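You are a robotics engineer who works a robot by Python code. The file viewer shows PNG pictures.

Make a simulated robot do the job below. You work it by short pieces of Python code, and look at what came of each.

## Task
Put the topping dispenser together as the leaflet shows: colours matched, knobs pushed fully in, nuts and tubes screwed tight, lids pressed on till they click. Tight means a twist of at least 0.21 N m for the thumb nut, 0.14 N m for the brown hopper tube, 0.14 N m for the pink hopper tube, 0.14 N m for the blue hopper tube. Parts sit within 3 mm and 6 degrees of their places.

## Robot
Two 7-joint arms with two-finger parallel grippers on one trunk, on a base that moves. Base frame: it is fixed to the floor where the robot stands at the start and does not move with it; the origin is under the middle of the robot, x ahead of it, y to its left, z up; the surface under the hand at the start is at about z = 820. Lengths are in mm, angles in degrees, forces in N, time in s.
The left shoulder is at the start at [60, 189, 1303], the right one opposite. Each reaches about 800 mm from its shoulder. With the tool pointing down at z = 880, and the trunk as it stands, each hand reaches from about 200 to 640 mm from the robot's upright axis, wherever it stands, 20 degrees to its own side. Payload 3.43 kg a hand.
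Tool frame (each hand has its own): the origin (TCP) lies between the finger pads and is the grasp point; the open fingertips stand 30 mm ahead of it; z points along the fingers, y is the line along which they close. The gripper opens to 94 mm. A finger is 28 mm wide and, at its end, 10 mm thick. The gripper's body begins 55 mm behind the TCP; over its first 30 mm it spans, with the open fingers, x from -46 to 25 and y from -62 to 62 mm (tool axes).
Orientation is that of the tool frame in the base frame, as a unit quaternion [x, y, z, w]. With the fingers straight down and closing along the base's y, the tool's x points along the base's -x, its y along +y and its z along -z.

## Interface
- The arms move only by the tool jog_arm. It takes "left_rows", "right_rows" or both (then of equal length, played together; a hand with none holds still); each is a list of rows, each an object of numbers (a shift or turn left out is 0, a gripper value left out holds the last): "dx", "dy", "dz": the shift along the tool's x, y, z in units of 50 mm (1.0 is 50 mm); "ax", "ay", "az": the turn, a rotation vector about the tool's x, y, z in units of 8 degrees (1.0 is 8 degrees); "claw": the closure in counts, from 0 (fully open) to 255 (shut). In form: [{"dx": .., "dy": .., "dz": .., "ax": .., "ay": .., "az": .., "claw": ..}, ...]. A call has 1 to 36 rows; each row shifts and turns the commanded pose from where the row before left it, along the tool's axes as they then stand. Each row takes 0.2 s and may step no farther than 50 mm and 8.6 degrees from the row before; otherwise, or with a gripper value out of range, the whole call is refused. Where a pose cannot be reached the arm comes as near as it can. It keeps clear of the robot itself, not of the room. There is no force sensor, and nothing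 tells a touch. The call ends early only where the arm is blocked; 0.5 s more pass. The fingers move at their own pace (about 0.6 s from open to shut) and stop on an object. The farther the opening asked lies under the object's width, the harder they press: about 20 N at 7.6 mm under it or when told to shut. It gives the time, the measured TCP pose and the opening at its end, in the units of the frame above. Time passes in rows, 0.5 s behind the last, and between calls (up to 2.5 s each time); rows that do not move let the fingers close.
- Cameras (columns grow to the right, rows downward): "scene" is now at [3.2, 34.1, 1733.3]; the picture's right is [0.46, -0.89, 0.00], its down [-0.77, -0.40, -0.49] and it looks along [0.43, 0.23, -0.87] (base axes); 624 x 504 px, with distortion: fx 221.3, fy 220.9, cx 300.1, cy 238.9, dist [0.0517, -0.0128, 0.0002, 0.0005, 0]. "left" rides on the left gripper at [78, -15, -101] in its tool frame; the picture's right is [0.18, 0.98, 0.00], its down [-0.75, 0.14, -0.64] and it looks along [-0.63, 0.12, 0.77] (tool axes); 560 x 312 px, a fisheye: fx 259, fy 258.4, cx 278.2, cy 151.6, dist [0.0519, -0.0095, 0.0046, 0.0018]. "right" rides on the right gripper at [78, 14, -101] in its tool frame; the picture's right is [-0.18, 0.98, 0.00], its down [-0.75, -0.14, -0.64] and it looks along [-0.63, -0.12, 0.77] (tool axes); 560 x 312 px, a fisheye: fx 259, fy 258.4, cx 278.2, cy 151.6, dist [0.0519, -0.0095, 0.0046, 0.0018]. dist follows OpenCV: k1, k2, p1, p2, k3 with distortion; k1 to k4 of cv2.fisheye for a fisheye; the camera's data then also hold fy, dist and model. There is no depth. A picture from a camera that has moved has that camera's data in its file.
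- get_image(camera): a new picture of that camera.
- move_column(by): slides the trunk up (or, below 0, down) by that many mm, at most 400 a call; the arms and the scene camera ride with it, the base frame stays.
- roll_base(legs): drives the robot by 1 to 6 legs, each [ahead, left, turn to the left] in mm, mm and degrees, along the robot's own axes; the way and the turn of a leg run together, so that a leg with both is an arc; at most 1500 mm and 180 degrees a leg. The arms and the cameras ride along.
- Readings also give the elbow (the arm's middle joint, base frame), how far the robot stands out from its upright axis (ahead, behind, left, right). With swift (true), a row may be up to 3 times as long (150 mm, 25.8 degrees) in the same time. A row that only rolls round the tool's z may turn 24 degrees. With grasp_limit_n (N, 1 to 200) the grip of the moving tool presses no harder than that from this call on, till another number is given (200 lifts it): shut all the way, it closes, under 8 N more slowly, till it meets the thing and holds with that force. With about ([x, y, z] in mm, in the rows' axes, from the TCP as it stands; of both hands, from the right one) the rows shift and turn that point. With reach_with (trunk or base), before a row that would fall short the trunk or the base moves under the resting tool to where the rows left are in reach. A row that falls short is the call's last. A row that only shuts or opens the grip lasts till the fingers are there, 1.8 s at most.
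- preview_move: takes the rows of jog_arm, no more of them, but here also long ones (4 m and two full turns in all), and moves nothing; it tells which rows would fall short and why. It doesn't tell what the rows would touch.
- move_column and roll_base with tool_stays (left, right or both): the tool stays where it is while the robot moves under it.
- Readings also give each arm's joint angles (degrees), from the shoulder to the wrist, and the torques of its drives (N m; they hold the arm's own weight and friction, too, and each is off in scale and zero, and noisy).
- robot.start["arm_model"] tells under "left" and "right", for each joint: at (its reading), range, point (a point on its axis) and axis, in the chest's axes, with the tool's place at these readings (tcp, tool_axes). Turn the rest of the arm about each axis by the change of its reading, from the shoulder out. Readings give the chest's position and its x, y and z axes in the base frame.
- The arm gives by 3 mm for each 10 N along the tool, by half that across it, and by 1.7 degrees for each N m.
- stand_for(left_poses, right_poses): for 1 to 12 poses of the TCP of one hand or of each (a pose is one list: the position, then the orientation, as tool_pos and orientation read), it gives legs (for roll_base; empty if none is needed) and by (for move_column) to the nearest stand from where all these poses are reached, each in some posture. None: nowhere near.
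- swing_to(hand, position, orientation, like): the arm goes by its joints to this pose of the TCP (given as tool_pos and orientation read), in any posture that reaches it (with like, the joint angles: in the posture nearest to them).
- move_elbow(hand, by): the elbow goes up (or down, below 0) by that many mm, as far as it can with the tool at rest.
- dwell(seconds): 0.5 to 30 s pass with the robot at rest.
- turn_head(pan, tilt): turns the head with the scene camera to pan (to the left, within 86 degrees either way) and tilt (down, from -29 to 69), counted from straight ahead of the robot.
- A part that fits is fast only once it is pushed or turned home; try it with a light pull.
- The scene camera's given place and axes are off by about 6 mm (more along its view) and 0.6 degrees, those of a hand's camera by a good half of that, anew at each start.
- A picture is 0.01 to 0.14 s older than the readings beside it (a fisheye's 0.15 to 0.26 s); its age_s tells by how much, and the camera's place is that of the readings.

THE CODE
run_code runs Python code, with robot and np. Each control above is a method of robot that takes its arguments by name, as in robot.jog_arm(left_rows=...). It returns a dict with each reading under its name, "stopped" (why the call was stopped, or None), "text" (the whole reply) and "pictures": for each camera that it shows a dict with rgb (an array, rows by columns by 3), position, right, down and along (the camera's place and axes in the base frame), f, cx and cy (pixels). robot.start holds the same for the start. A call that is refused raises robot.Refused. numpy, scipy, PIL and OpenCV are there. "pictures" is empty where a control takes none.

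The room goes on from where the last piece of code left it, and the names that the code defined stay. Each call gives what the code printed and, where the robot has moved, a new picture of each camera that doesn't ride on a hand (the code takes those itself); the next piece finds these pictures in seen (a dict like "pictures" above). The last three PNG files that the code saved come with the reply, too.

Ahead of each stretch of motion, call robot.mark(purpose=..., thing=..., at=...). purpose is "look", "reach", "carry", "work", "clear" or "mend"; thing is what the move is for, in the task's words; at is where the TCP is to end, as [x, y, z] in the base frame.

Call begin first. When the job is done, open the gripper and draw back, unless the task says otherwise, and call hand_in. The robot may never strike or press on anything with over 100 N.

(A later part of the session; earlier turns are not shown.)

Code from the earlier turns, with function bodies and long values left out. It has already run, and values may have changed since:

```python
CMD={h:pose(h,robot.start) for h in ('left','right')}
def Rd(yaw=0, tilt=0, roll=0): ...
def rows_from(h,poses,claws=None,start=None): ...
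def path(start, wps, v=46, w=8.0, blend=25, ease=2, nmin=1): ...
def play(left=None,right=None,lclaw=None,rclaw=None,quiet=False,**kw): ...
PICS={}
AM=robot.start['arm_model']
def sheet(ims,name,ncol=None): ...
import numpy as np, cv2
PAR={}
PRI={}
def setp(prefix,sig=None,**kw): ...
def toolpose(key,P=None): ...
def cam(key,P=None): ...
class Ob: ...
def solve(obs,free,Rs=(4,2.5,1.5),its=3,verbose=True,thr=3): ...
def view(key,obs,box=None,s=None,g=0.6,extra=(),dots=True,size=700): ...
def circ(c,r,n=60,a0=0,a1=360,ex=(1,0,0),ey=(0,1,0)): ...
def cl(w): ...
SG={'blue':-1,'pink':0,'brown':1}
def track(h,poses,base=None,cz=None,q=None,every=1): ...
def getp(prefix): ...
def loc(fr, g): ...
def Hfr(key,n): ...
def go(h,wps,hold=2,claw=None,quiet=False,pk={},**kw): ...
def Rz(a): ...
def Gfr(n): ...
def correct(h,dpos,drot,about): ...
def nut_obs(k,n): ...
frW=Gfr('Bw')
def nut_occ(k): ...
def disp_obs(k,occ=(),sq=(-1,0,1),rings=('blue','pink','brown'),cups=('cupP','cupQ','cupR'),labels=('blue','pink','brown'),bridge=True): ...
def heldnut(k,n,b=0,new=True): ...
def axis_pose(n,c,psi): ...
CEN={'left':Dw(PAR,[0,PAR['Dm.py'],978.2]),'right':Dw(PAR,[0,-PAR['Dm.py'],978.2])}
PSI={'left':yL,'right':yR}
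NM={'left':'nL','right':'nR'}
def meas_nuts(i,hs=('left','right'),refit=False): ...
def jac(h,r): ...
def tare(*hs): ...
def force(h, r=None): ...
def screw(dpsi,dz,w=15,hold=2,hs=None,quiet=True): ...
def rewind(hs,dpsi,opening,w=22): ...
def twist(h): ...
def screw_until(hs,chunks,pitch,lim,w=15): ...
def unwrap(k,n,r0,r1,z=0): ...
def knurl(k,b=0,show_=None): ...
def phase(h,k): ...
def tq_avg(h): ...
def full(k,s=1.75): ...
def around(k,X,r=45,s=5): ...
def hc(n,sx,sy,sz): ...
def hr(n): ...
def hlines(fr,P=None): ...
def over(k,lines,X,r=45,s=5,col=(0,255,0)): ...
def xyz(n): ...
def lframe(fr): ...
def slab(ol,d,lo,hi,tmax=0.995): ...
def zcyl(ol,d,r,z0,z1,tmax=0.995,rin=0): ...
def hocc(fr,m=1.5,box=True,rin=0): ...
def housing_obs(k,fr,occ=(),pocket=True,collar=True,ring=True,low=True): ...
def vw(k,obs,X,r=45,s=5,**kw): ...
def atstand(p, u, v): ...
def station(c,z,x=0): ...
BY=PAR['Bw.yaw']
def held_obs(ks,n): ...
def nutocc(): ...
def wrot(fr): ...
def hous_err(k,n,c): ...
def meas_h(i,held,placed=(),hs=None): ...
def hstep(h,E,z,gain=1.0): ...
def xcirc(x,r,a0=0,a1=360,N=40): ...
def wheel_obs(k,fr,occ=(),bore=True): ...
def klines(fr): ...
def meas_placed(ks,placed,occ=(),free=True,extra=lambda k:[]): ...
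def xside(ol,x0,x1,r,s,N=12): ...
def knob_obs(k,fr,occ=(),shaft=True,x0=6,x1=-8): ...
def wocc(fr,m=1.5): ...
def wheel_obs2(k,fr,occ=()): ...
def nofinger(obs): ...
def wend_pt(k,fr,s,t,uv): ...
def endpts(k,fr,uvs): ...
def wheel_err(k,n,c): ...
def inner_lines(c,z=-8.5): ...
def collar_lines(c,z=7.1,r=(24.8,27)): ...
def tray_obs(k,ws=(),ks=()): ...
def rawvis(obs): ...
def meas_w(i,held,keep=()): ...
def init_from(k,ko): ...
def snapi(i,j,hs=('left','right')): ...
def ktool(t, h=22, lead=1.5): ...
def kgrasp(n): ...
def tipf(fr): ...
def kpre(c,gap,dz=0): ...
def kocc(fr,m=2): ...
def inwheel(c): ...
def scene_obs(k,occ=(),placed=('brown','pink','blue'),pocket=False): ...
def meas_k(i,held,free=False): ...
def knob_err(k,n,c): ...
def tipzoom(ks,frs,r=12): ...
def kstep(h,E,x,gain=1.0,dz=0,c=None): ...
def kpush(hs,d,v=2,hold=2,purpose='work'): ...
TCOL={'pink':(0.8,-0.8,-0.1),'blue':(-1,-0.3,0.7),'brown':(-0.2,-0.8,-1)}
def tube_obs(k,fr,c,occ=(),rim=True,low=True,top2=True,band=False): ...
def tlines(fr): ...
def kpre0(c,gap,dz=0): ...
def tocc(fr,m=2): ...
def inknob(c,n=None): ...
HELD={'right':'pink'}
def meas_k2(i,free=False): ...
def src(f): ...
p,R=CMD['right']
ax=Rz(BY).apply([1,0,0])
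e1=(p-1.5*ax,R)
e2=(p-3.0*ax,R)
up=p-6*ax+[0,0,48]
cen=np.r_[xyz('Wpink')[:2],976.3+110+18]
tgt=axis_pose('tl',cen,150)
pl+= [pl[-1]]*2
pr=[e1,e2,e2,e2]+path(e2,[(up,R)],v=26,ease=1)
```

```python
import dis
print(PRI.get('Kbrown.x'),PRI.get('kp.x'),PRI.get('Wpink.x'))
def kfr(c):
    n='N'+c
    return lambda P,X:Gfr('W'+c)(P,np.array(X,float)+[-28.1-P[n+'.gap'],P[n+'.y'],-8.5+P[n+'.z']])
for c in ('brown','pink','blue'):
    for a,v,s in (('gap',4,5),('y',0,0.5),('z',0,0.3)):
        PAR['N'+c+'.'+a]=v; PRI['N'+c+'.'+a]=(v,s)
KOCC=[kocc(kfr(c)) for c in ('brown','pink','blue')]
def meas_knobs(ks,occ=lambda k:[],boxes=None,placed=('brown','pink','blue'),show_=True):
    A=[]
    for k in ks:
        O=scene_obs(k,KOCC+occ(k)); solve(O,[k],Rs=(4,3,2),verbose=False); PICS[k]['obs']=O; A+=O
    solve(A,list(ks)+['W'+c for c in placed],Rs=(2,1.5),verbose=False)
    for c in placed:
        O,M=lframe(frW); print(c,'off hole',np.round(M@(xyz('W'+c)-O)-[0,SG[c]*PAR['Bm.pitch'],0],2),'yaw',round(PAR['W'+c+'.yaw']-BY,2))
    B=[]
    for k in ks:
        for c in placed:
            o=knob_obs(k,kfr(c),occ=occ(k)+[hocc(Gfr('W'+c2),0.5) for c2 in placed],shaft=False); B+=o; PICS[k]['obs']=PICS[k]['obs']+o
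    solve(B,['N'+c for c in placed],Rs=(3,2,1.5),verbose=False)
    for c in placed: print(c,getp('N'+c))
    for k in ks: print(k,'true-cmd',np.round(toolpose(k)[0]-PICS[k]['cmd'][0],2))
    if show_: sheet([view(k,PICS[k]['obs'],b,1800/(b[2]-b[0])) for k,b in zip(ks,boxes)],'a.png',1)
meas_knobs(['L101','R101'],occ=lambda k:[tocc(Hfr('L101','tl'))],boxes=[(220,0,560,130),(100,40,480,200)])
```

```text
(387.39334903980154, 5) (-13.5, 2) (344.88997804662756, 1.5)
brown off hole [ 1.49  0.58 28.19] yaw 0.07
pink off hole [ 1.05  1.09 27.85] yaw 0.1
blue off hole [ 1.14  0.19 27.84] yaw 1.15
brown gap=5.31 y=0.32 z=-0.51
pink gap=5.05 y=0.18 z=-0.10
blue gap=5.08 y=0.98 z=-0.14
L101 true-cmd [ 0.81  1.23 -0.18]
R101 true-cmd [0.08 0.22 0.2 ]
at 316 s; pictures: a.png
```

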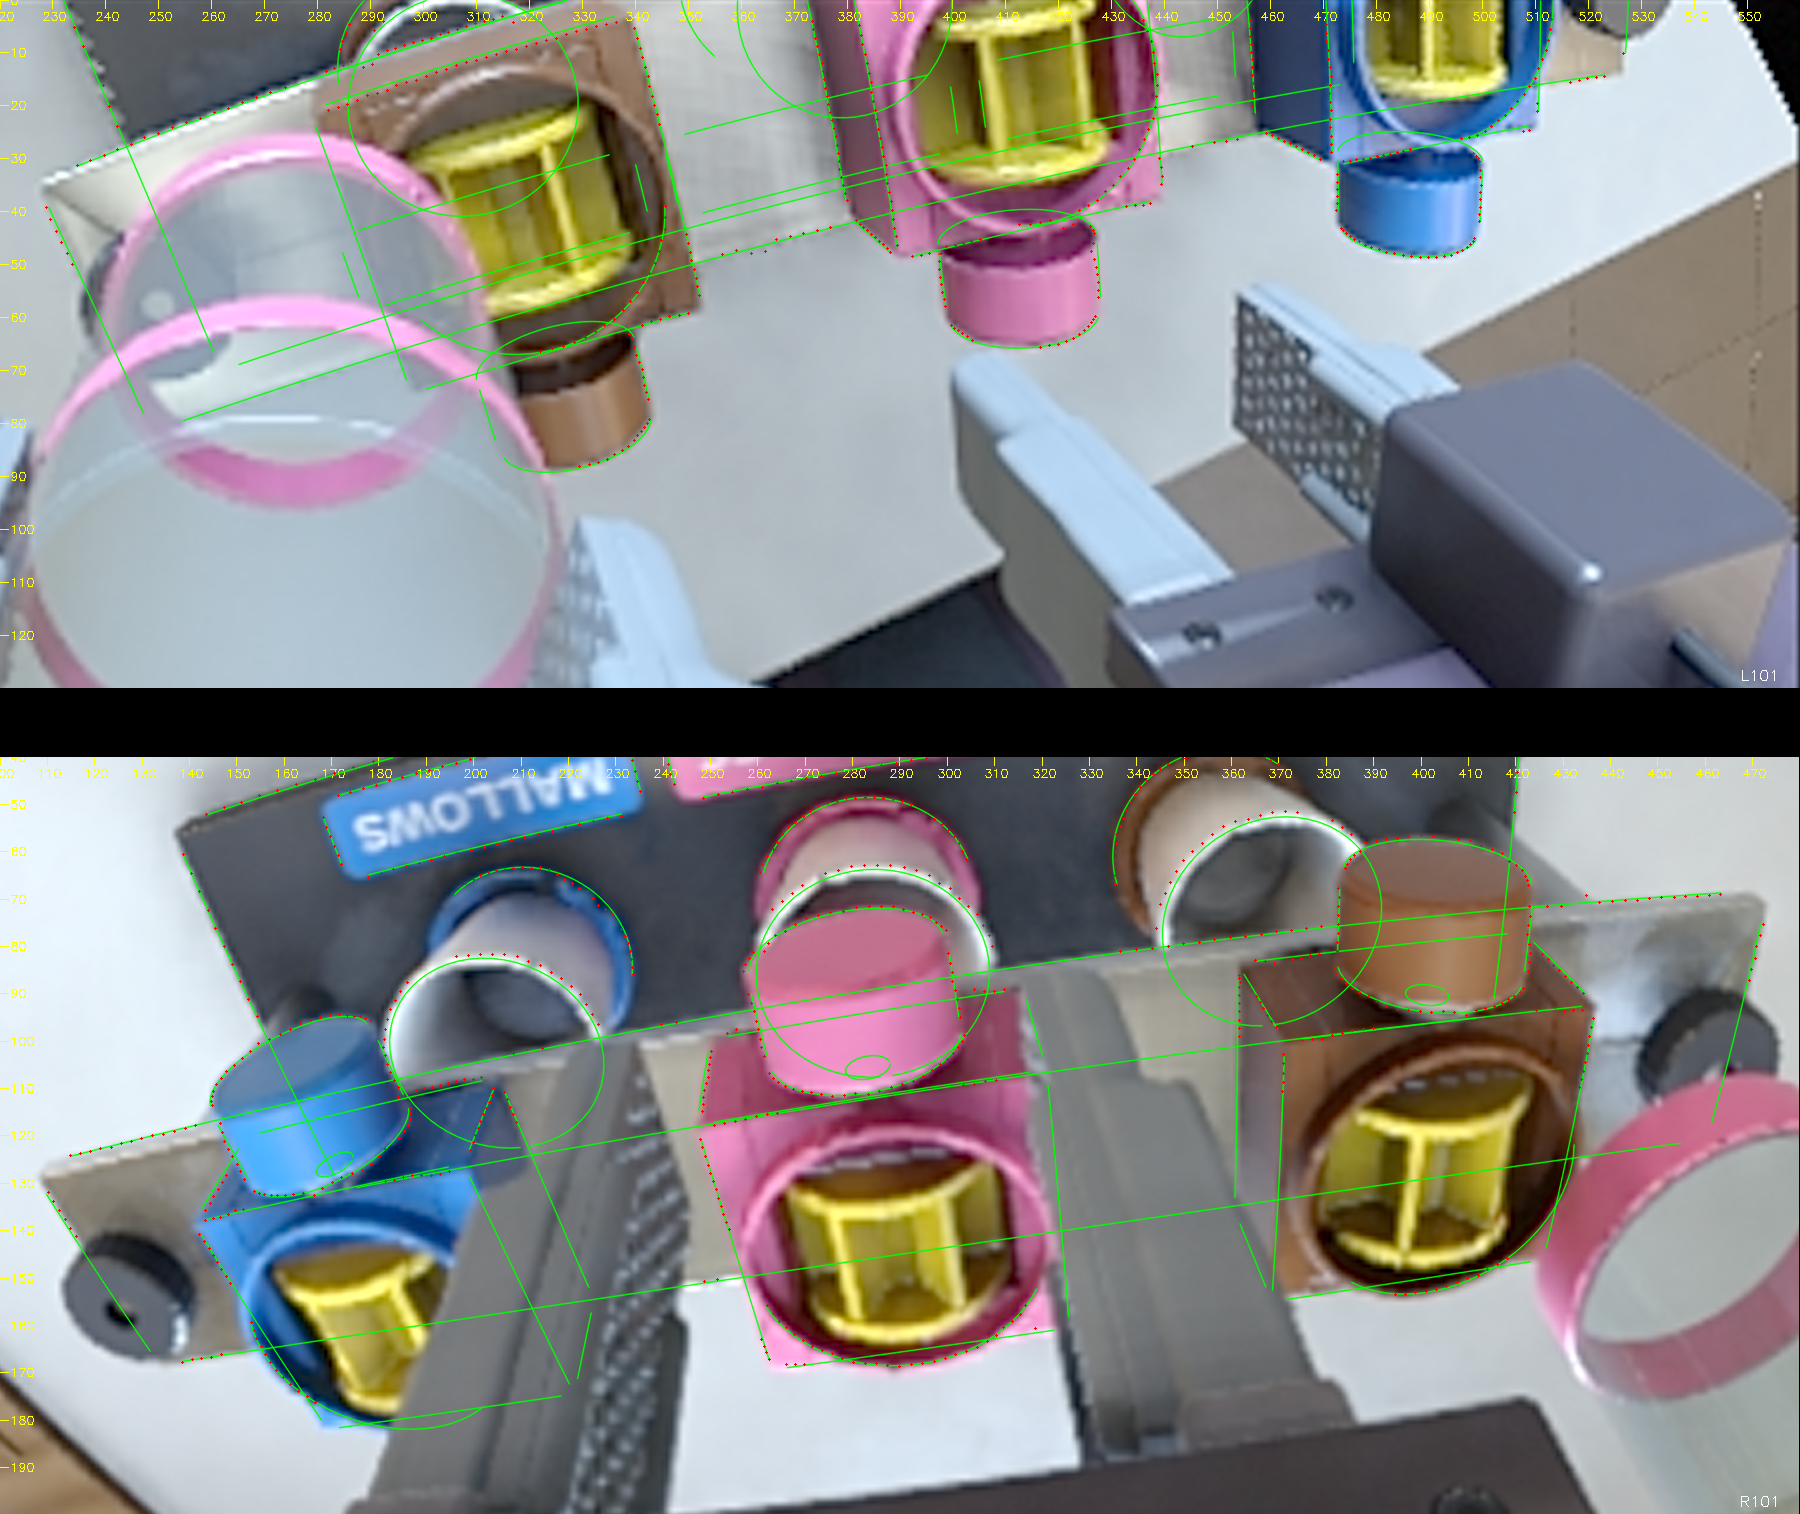

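```python
pr=path(CMD['right'],[(np.array([318,665,1075.]),Rd(45)),(np.array([350,560,1100.]),Rd(150))],v=40,w=17,blend=25)
cen=np.r_[xyz('Wpink')[:2]-[0.6,0.8],976.3+110+17]
tgt=axis_pose('tl',cen,150)
pl=path(CMD['left'],[(np.r_[tgt[0][:2]+[0,30],1116],tgt[1]),tgt],v=24)
pl=[CMD['left']]*(len(pr)-len(pl))+pl
print([round(np.linalg.norm((a[0]-b[0])[:2])) for a,b in zip(pl,pr)],len(pl),len(pr))
pl+= [pl[-1]]*2; pr+=[pr[-1]]*2
t=robot.preview_move(left_rows=rows_from('left',pl),right_rows=rows_from('right',pr))['text']; print(t)
if 'every row' in t:
    robot.mark(purpose='carry',thing='pink hopper tube',at=[float(x) for x in tgt[0]])
    r=play(left=pl,right=pr,rclaw=[None,None,cl(76)],swift=True)
    CEN['left']=cen.copy(); PSI['left']=150
    snapi(102,101)
    sheet([full('L102',2.5),full('R102',2.5)],'a.png',1)
```

```text
[155, 177, 211, 234, 237, 231, 225, 219, 214, 210, 209] 11 11
every row is in reach
t 319.4 stopped None base [-96.2, 666.4, 13.6] chest [-93.5, 670.4, 1254.6]
left [ 345.4  768.  1110.4] err [ 0.2 -0.7 -0.6] rot [ 0.05 -0.21  0.09] w 56.2 q [-26.6, 25.2, 24.3, 83.1, -0.8, 46.8, 163.9] tq [-0.07, -12.45, -9.67, -4.99, -0.03, -0.16, 0.11]
right [ 348.4  558.  1100.8] err [-1.6 -2.   0.8] rot [ 0.05 -0.25 -0.13] w 75.7 q [3.4, 9.8, 32.4, 102.2, 0.1, 35.3, -140.0] tq [-2.28, -5.62, -8.0, -5.95, 0.16, 0.16, 0.03]
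at 319 s; pictures: scene, a.png
```

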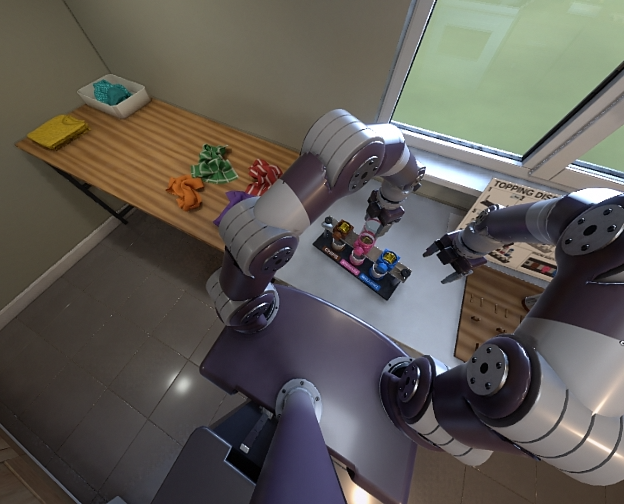

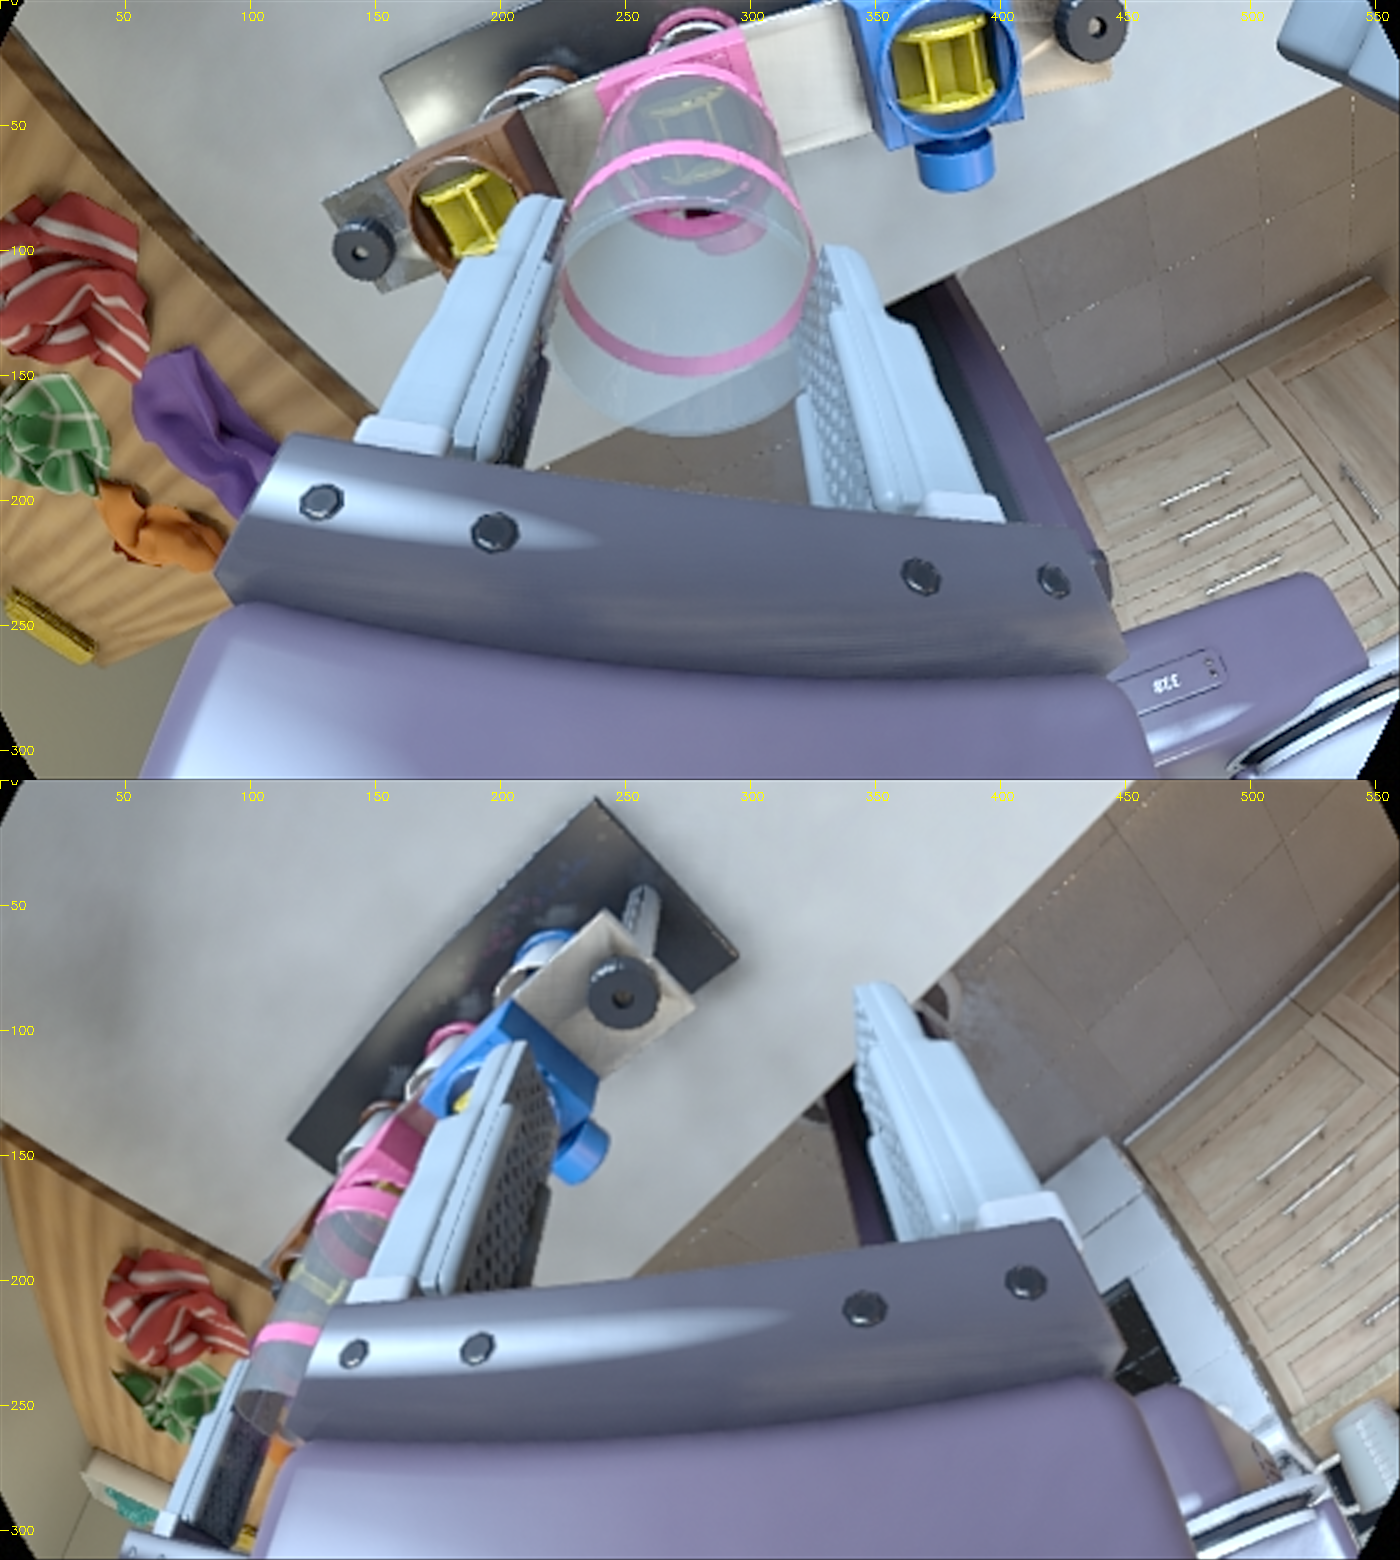

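```python
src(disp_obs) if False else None
k='L102'; occ=KOCC+[tocc(Hfr(k,'tl'))]
A=[]
for kk in ('L102','R102'):
    O=scene_obs(kk,occ); solve(O,[kk],Rs=(5,3,2),verbose=False); PICS[kk]['obs']=O; A+=O
    print(kk,'true-cmd',np.round(toolpose(kk)[0]-PICS[kk]['cmd'][0],2),np.round(np.degrees((toolpose(kk)[1]*PICS[kk]['cmd'][1].inv()).as_rotvec()),2))
def tube_err(k,n,c):
    fr=Hfr(k,n); O,M=lframe(Gfr('W'+c)); X=fr(PAR,np.array([[0,0,-110.],[0,0,0]])); e=M@(X[0]-O); et=M@(X[1]-O)
    a=(et-e)/np.linalg.norm(et-e); rv=np.degrees([-a[1],a[0],0]); print(k,c,'bottom-boxtop',np.round(e,2),'top',np.round(et,2),'rot',np.round(rv,2)); return e,rv,X[0]
E={'left':tube_err('L102','tl','pink')}
fr=Hfr('L102','tl')
def ringlines(fr): return [fr(PAR,circ([0,0,z],r)) for z,r in ((0,29.6),(-110,30.3),(-100,30.3),(-110,27.4))]
sheet([view('L102',PICS['L102']['obs'],(110,0,470,130),5,extra=ringlines(fr)),view('R102',PICS['R102']['obs'],(60,0,330,270),3.5,extra=ringlines(fr))],'a.png',1)
sheet([over('R101',ringlines(Hfr('L101','tl')),Hfr('L101','tl')(PAR,np.array([[0,0,-105.]]))[0],r=50,s=8),over('R100',ringlines(Hfr('L100','tl')),Hfr('L100','tl')(PAR,np.array([[0,0,-105.]]))[0],r=50,s=8),over('L102',ringlines(fr),fr(PAR,np.array([[0,0,-105.]]))[0],r=50,s=8),over('R102',ringlines(fr),fr(PAR,np.array([[0,0,-105.]]))[0],r=33.4,s=12)],'b.png',2)
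```

```text
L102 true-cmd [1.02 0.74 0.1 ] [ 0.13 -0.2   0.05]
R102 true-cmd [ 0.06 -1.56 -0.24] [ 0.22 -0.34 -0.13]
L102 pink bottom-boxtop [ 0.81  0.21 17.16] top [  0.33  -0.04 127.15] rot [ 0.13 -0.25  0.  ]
at 319 s; pictures: a.png, b.png
```

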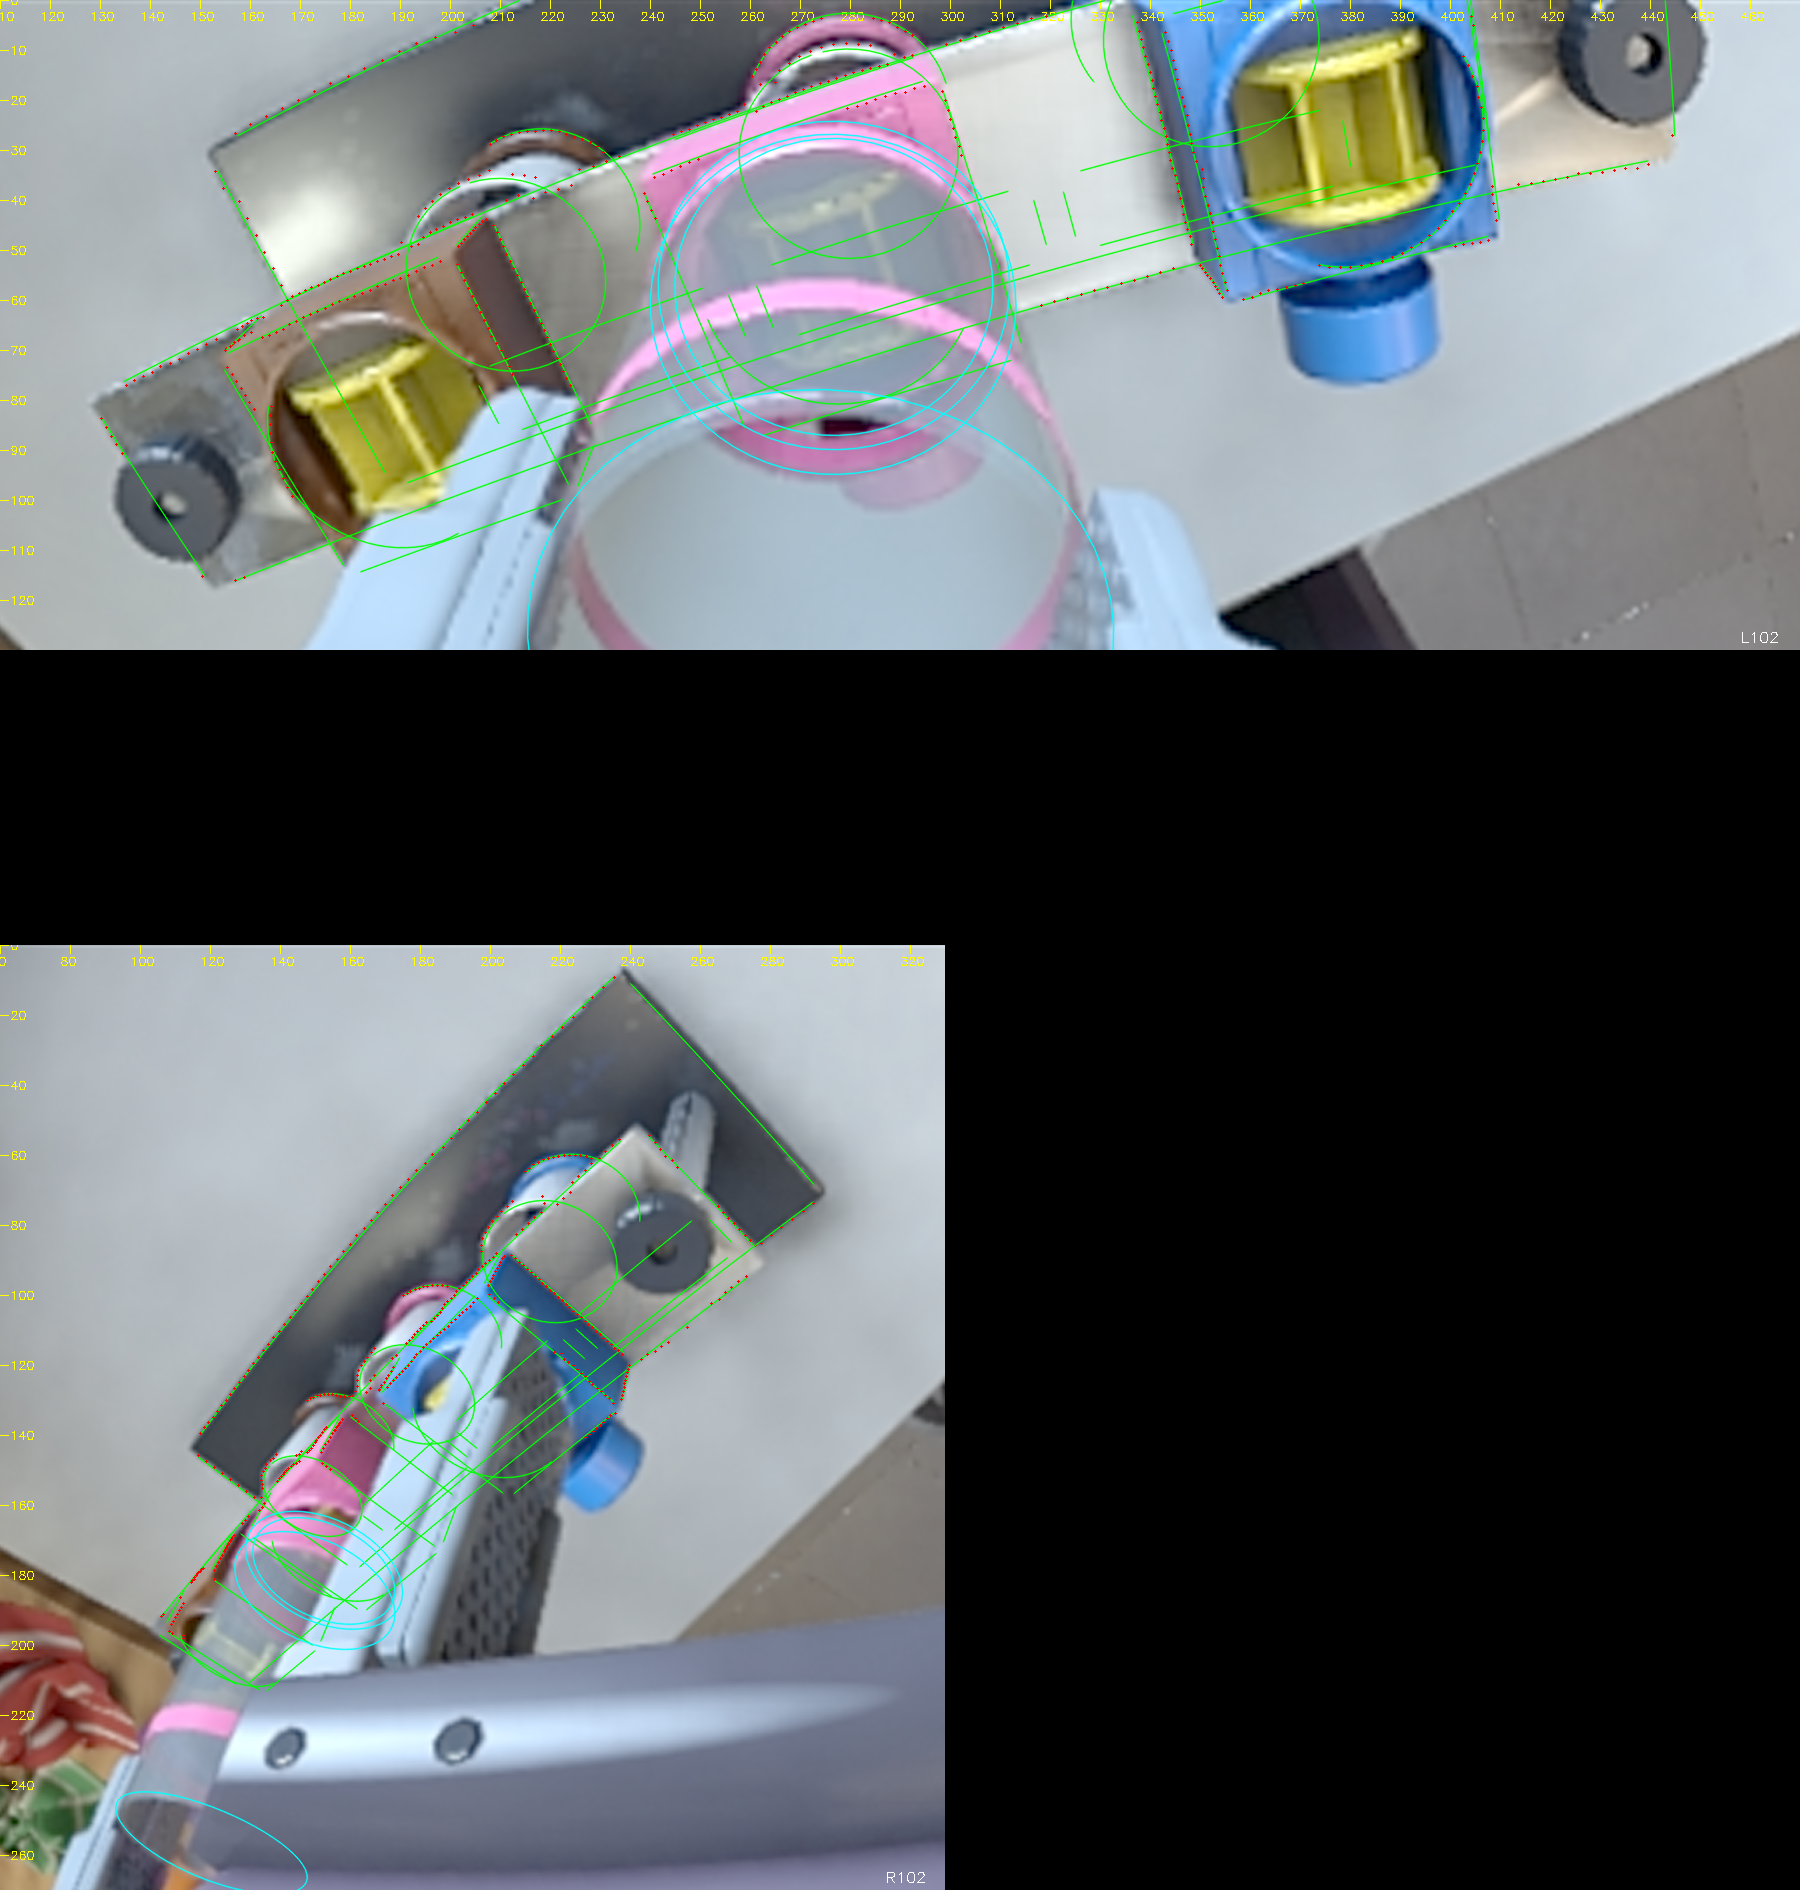

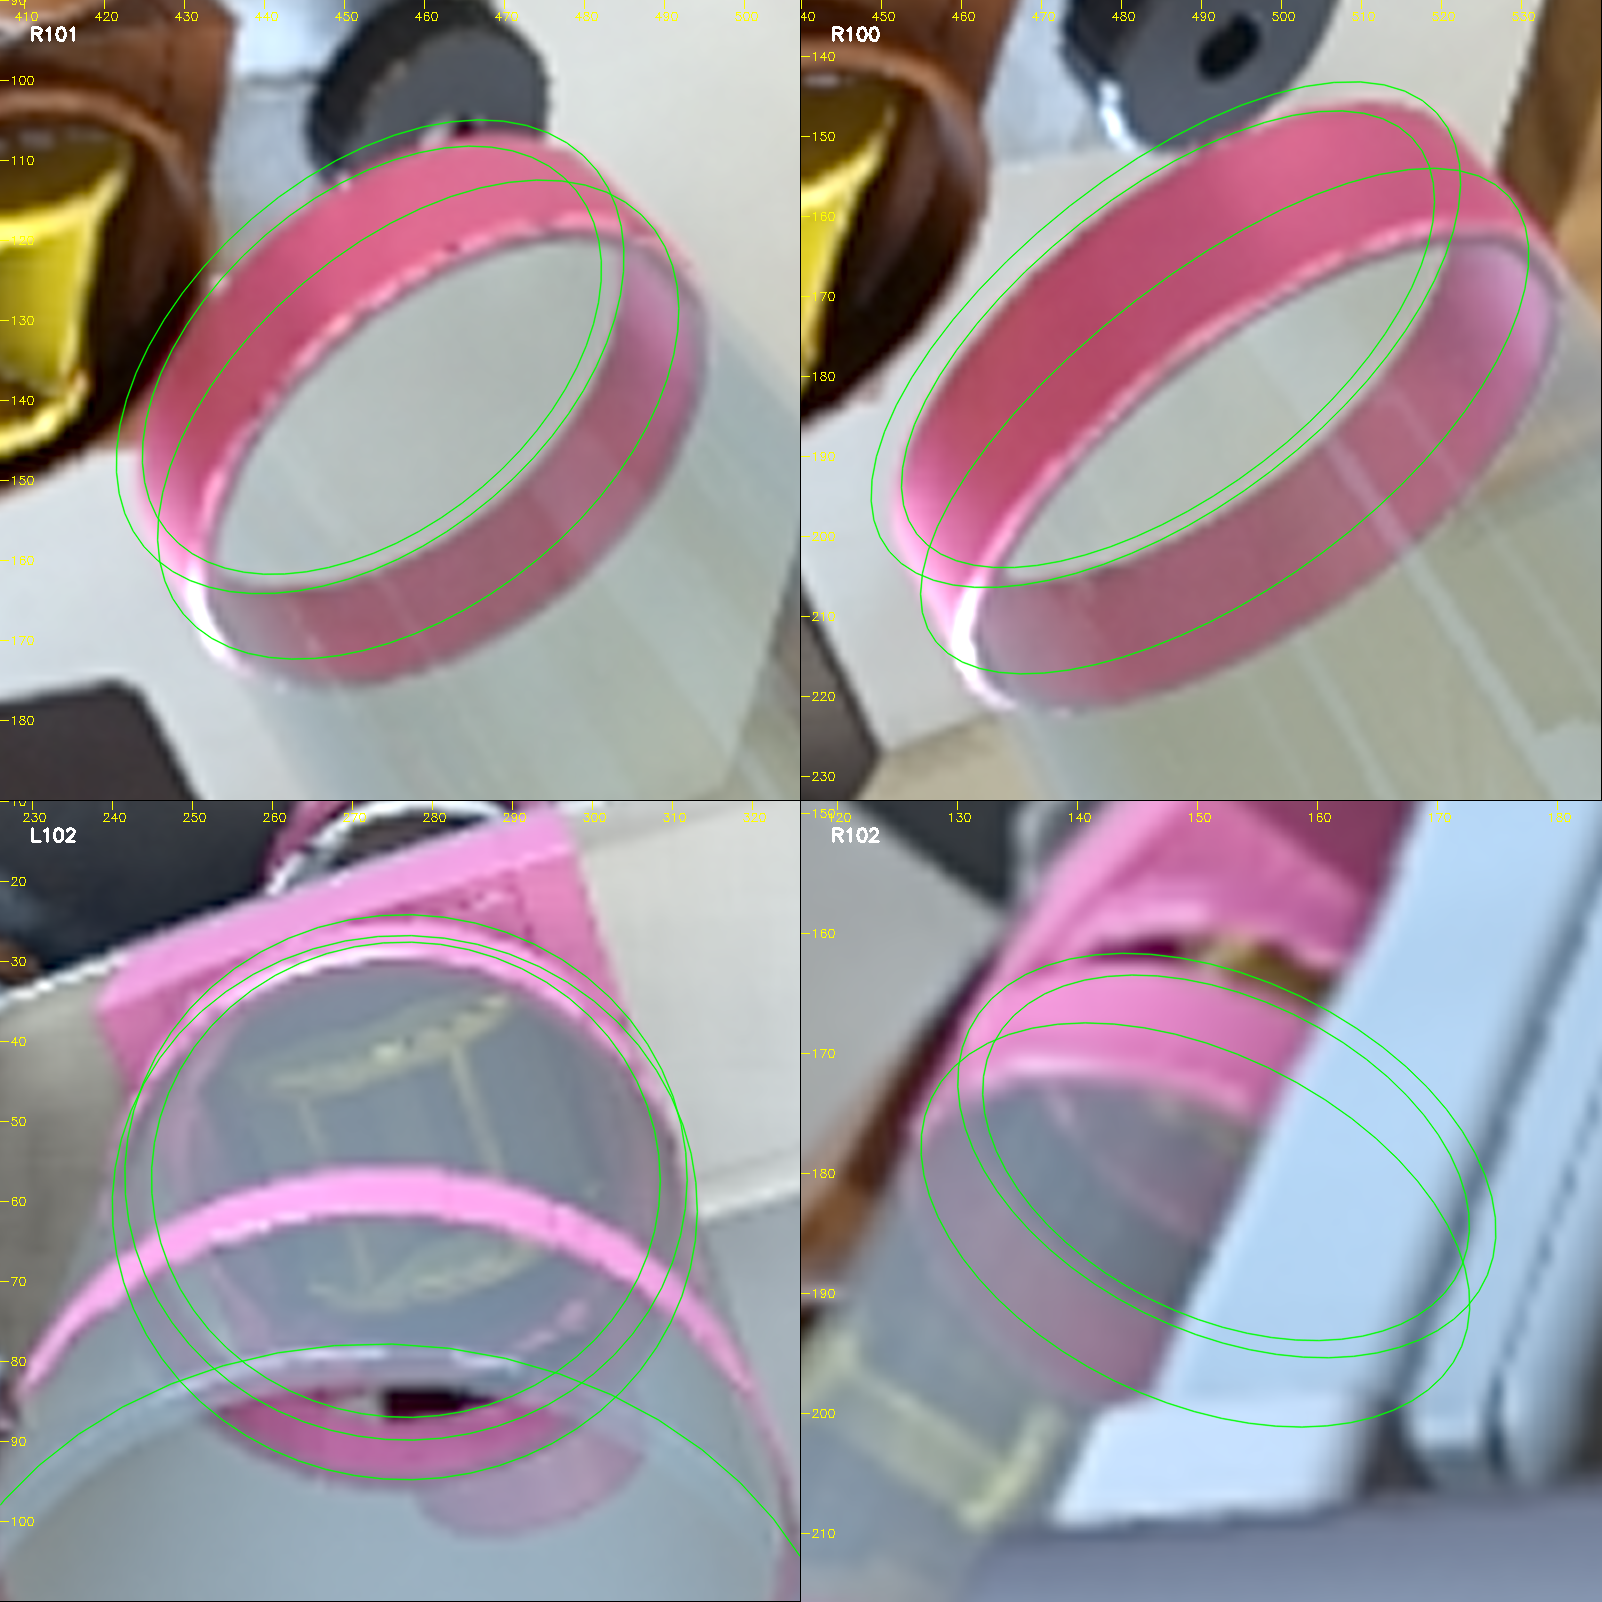

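```python
print({k:PRI[k] for k in PRI if k[:2] in ('Tm','tl')}, TCOL)
def ring_obs(k,fr,c,occ=(),near=True,far=True,farlow=True):
    O,M=lframe(fr); ol=M@(cam(k)['position']-O); az=np.degrees(np.arctan2(ol[1],ol[0])); rho=np.hypot(ol[0],ol[1]); ha=np.degrees(np.arccos(min(1,30/rho))); out=[]
    if near:
        out.append(Ob(k,loc(fr,lambda P:circ([0,0,-P['Tm.h']],P['Tm.rb'],40,az-ha+5,az+ha-5)),'tlow',occ=occ))
    if far:
        out.append(Ob(k,loc(fr,lambda P:circ([0,0,-P['Tm.h']+P['Tm.hb']],P['Tm.rb'],40,az+ha+10,az+350-ha)),'ttop',occ=occ))
    if farlow:
        out.append(Ob(k,loc(fr,lambda P:circ([0,0,-P['Tm.h']],P['Tm.rbi'],30,az+125,az+235)),'tlowi',occ=occ))
    return out
for n,v,s in (('Tm.h',108,2),('Tm.rb',29.6,1),('Tm.hb',12,2),('Tm.rbi',27.3,1)): PAR[n]=v; PRI[n]=(v,s)
O=[]
for k,kl in (('R101','L101'),('R100','L100'),('L101','L101')):
    o=ring_obs(k,Hfr(kl,'tl'),'pink'); 
    if k[0]=='L': o+=tube_obs(k,Hfr(kl,'tl'),'pink',low=False,top2=False)
    PICS[k]['tobs']=o; O+=o
solve(O,['tl','Tm.h','Tm.rb','Tm.hb','Tm.rbi'],Rs=(3,2,1.5))
print(getp('tl'),getp('Tm'))
c0=lambda kl:Hfr(kl,'tl')(PAR,np.array([[0,0,-102.]]))[0]
sheet([vw('R101',PICS['R101']['tobs'],c0('L101'),r=50,s=8),vw('R100',PICS['R100']['tobs'],c0('L100'),r=50,s=8),view('L101',PICS['L101']['tobs'],(200,15,360,185),5)],'b.png',2)
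```

```text
{'Tm.ro': (29.0, 1), 'Tm.ri': (27.2, 1), 'Tm.h': (110.3, 1), 'Tm.rb': (29.3, 1), 'Tm.hb': (9.0, 2), 'Tm.rbi': (27.0, 1), 'Tm.zb0': (-26.0, 4), 'Tm.zb1': (-32.0, 4), 'tl.x': (0.0, 3), 'tl.y': (0.0, 1), 'tl.z': (8.0, 2), 'tl.a': (0.0, 0.7), 'tl.b': (0.0, 1.5), 'tl.c': (0.0, 0.01)} {'pink': (0.8, -0.8, -0.1), 'blue': (-1, -0.3, 0.7), 'brown': (-0.2, -0.8, -1)}
tl x=0.29(0.09) y=0.15(0.09) z=7.57(0.17) a=-0.04(0.06) b=-0.13(0.06) c=-0.00(0.01)
Tm.h =108.48(0.23)
Tm.rb =29.79(0.07)
Tm.hb =13.06(0.25)
Tm.rbi =27.45(0.15)
x=0.29 y=0.15 z=7.57 a=-0.04 b=-0.13 c=-0.00 ro=29.61 ri=27.19 h=108.48 rb=29.79 hb=13.06 rbi=27.45 zb0=-26.00 zb1=-32.00
at 319 s; pictures: b.png
```

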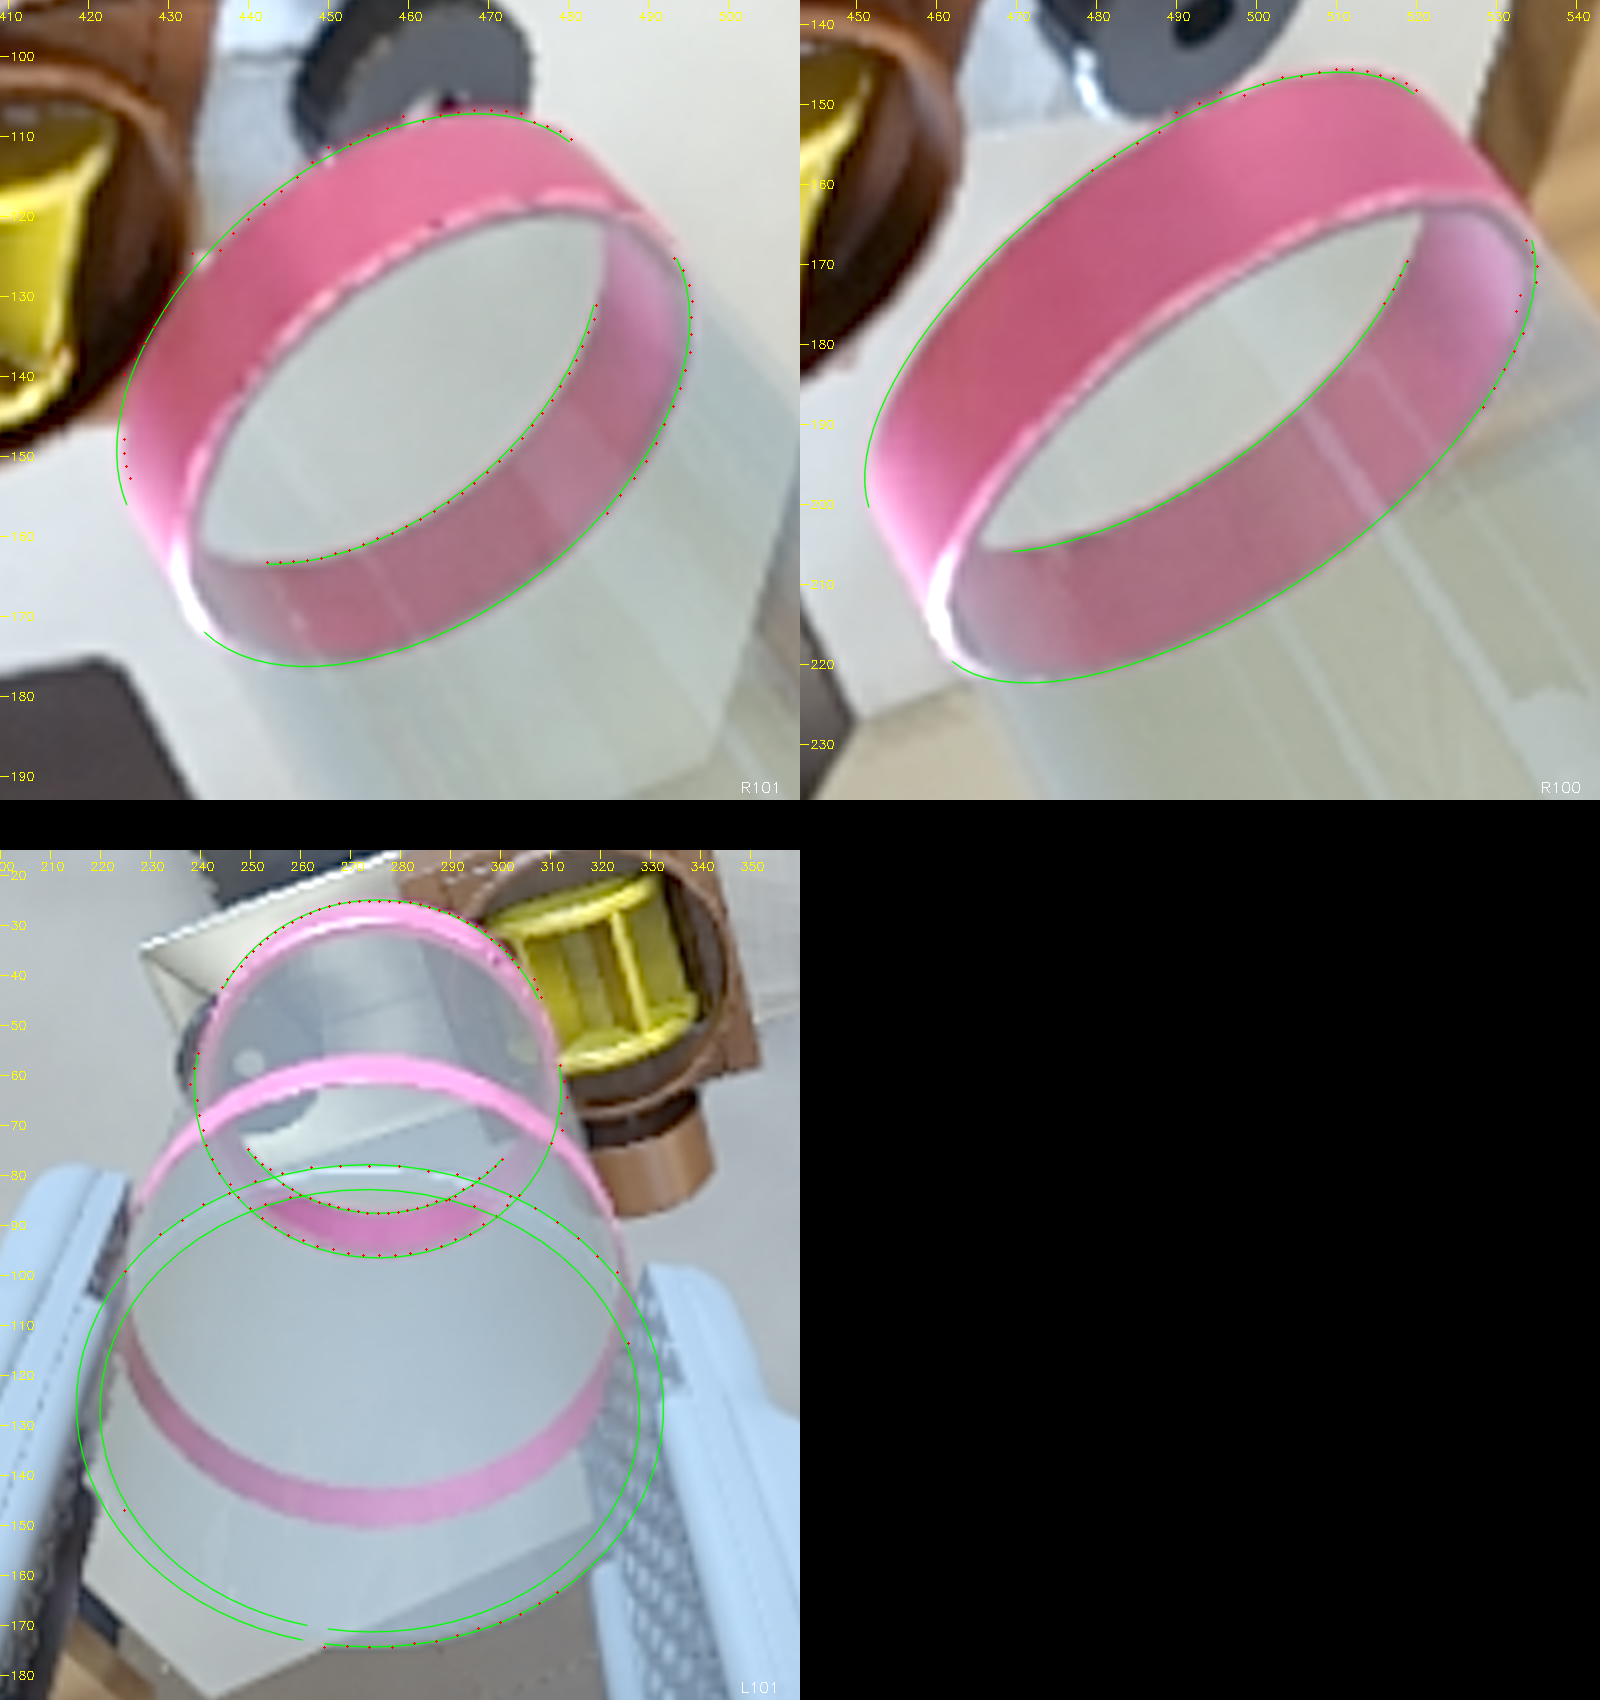

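```python
for n in ('Tm.h','Tm.rb','Tm.hb','Tm.rbi'): PRI[n]=(PAR[n],0.3)
def tube_err(k,n,c):
    fr=Hfr(k,n); O,M=lframe(Gfr('W'+c)); X=fr(PAR,np.array([[0,0,-PAR['Tm.h']],[0,0,0]])); e=M@(X[0]-O); et=M@(X[1]-O)
    a=(et-e)/np.linalg.norm(et-e); rv=np.degrees([-a[1],a[0],0]); print(k,c,'bottom-boxtop',np.round(e,2),'top',np.round(et,2),'rot',np.round(rv,2)); return e,rv,X[0]
A=PICS['L101']['obs']+PICS['R101']['obs']+PICS['L102']['obs']+PICS['R102']['obs']
A=[o for o in A]
solve(A,['L101','R101','L102','R102','Wbrown','Wpink','Wblue'],Rs=(1.5,),verbose=False)
for c in ('brown','pink','blue'): print(c,getp('W'+c))
E={'left':tube_err('L102','tl','pink')}
print(np.round(toolpose('L102')[0]-PICS['L102']['cmd'][0],2))
```

```text
brown x=346.88 y=864.02 z=976.44 yaw=-0.46 a=-0.01 b=-0.06
pink x=346.02 y=769.35 z=976.19 yaw=-0.36 a=-0.00 b=0.00
blue x=345.42 y=673.07 z=976.47 yaw=0.09 a=0.02 b=-0.00
L102 pink bottom-boxtop [ 1.27  0.86 18.92] top [  0.39  -0.15 127.39] rot [ 0.53 -0.47  0.  ]
[0.97 0.67 0.13]
at 319 s; pictures: none, as the robot has not moved
```

```python
def tstep(h,E,z,gain=1.0,c=None):
    e,rv,sp=E[h]; O,M=lframe(Gfr('W'+(c or HELD[h]))); return correct(h,M.T@np.array([-gain*e[0],-gain*e[1],z-e[2]]),-gain*rv,sp)
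HELD['left']='pink'
t=tstep('left',E,9.5)
robot.mark(purpose='carry',thing='pink hopper tube',at=[float(x) for x in t[0]])
go('left',[t],v=5,ease=0)
snapi(103,102)
def meas_t(i,held,ks=None,placedT=(),free=True,hs=None):
    ks=ks or ['L%d'%i,'R%d'%i]; occ=KOCC+[tocc(Hfr(h[0].upper()+str(i),n)) for h,(n,c) in held.items()]+[tocc(Gfr('P'+c)) for c in placedT]; A=[]
    for kk in ks:
        O=scene_obs(kk,occ); solve(O,[kk],Rs=(4,3,2),verbose=False); PICS[kk]['obs']=O; A+=O
    solve(A,ks+(['Wbrown','Wpink','Wblue'] if free else []),Rs=(2,1.5),verbose=False)
    for c in ('brown','pink','blue'):
        O,M=lframe(frW); print(c,'off hole',np.round(M@(xyz('W'+c)-O)-[0,SG[c]*PAR['Bm.pitch'],0],2),'yaw',round(PAR['W'+c+'.yaw']-BY,2))
    for kk in ks: print(kk,'true-cmd',np.round(toolpose(kk)[0]-PICS[kk]['cmd'][0],2))
    return {h:tube_err(h[0].upper()+str(i),n,c) for h,(n,c) in held.items()}
def ringlines(fr): return [fr(PAR,circ([0,0,z],r)) for z,r in ((-PAR['Tm.h'],PAR['Tm.rb']),(-PAR['Tm.h']+PAR['Tm.hb'],PAR['Tm.rb']))]
E=meas_t(103,{'left':('tl','pink')})
fr=Hfr('L103','tl'); c0=fr(PAR,np.array([[0,0,-105.]]))[0]
sheet([vw('L103',PICS['L103']['obs'],c0,r=55,s=8,extra=ringlines(fr)),vw('R103',PICS['R103']['obs'],c0,r=36.7,s=12,extra=ringlines(fr))],'a.png',2)
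tare()
```

```text
t 320.3 stopped None base [-96.2, 666.4, 13.6] chest [-93.6, 670.2, 1254.6]
left [ 344.8  769.3 1101.5] err [-0.   0.3 -0.1] rot [ 0.12 -0.2  -0.02] w 56.2 q [-26.2, 26.1, 24.8, 82.9, -0.1, 46.0, 163.0] tq [0.57, -12.0, -9.84, -5.2, -0.08, -0.05, 0.04]
brown off hole [ 1.04  0.89 27.76] yaw -0.5
pink off hole [ 1.42  1.95 27.84] yaw -0.72
blue off hole [ 1.16  0.2  28.14] yaw -0.13
L103 true-cmd [ 1.26  1.88 -0.17]
R103 true-cmd [ 0.01 -0.48  0.09]
L103 pink bottom-boxtop [-0.17  0.63  9.16] top [  0.1    0.41 117.64] rot [0.12 0.14 0.  ]
at 320 s; pictures: scene, a.png
```

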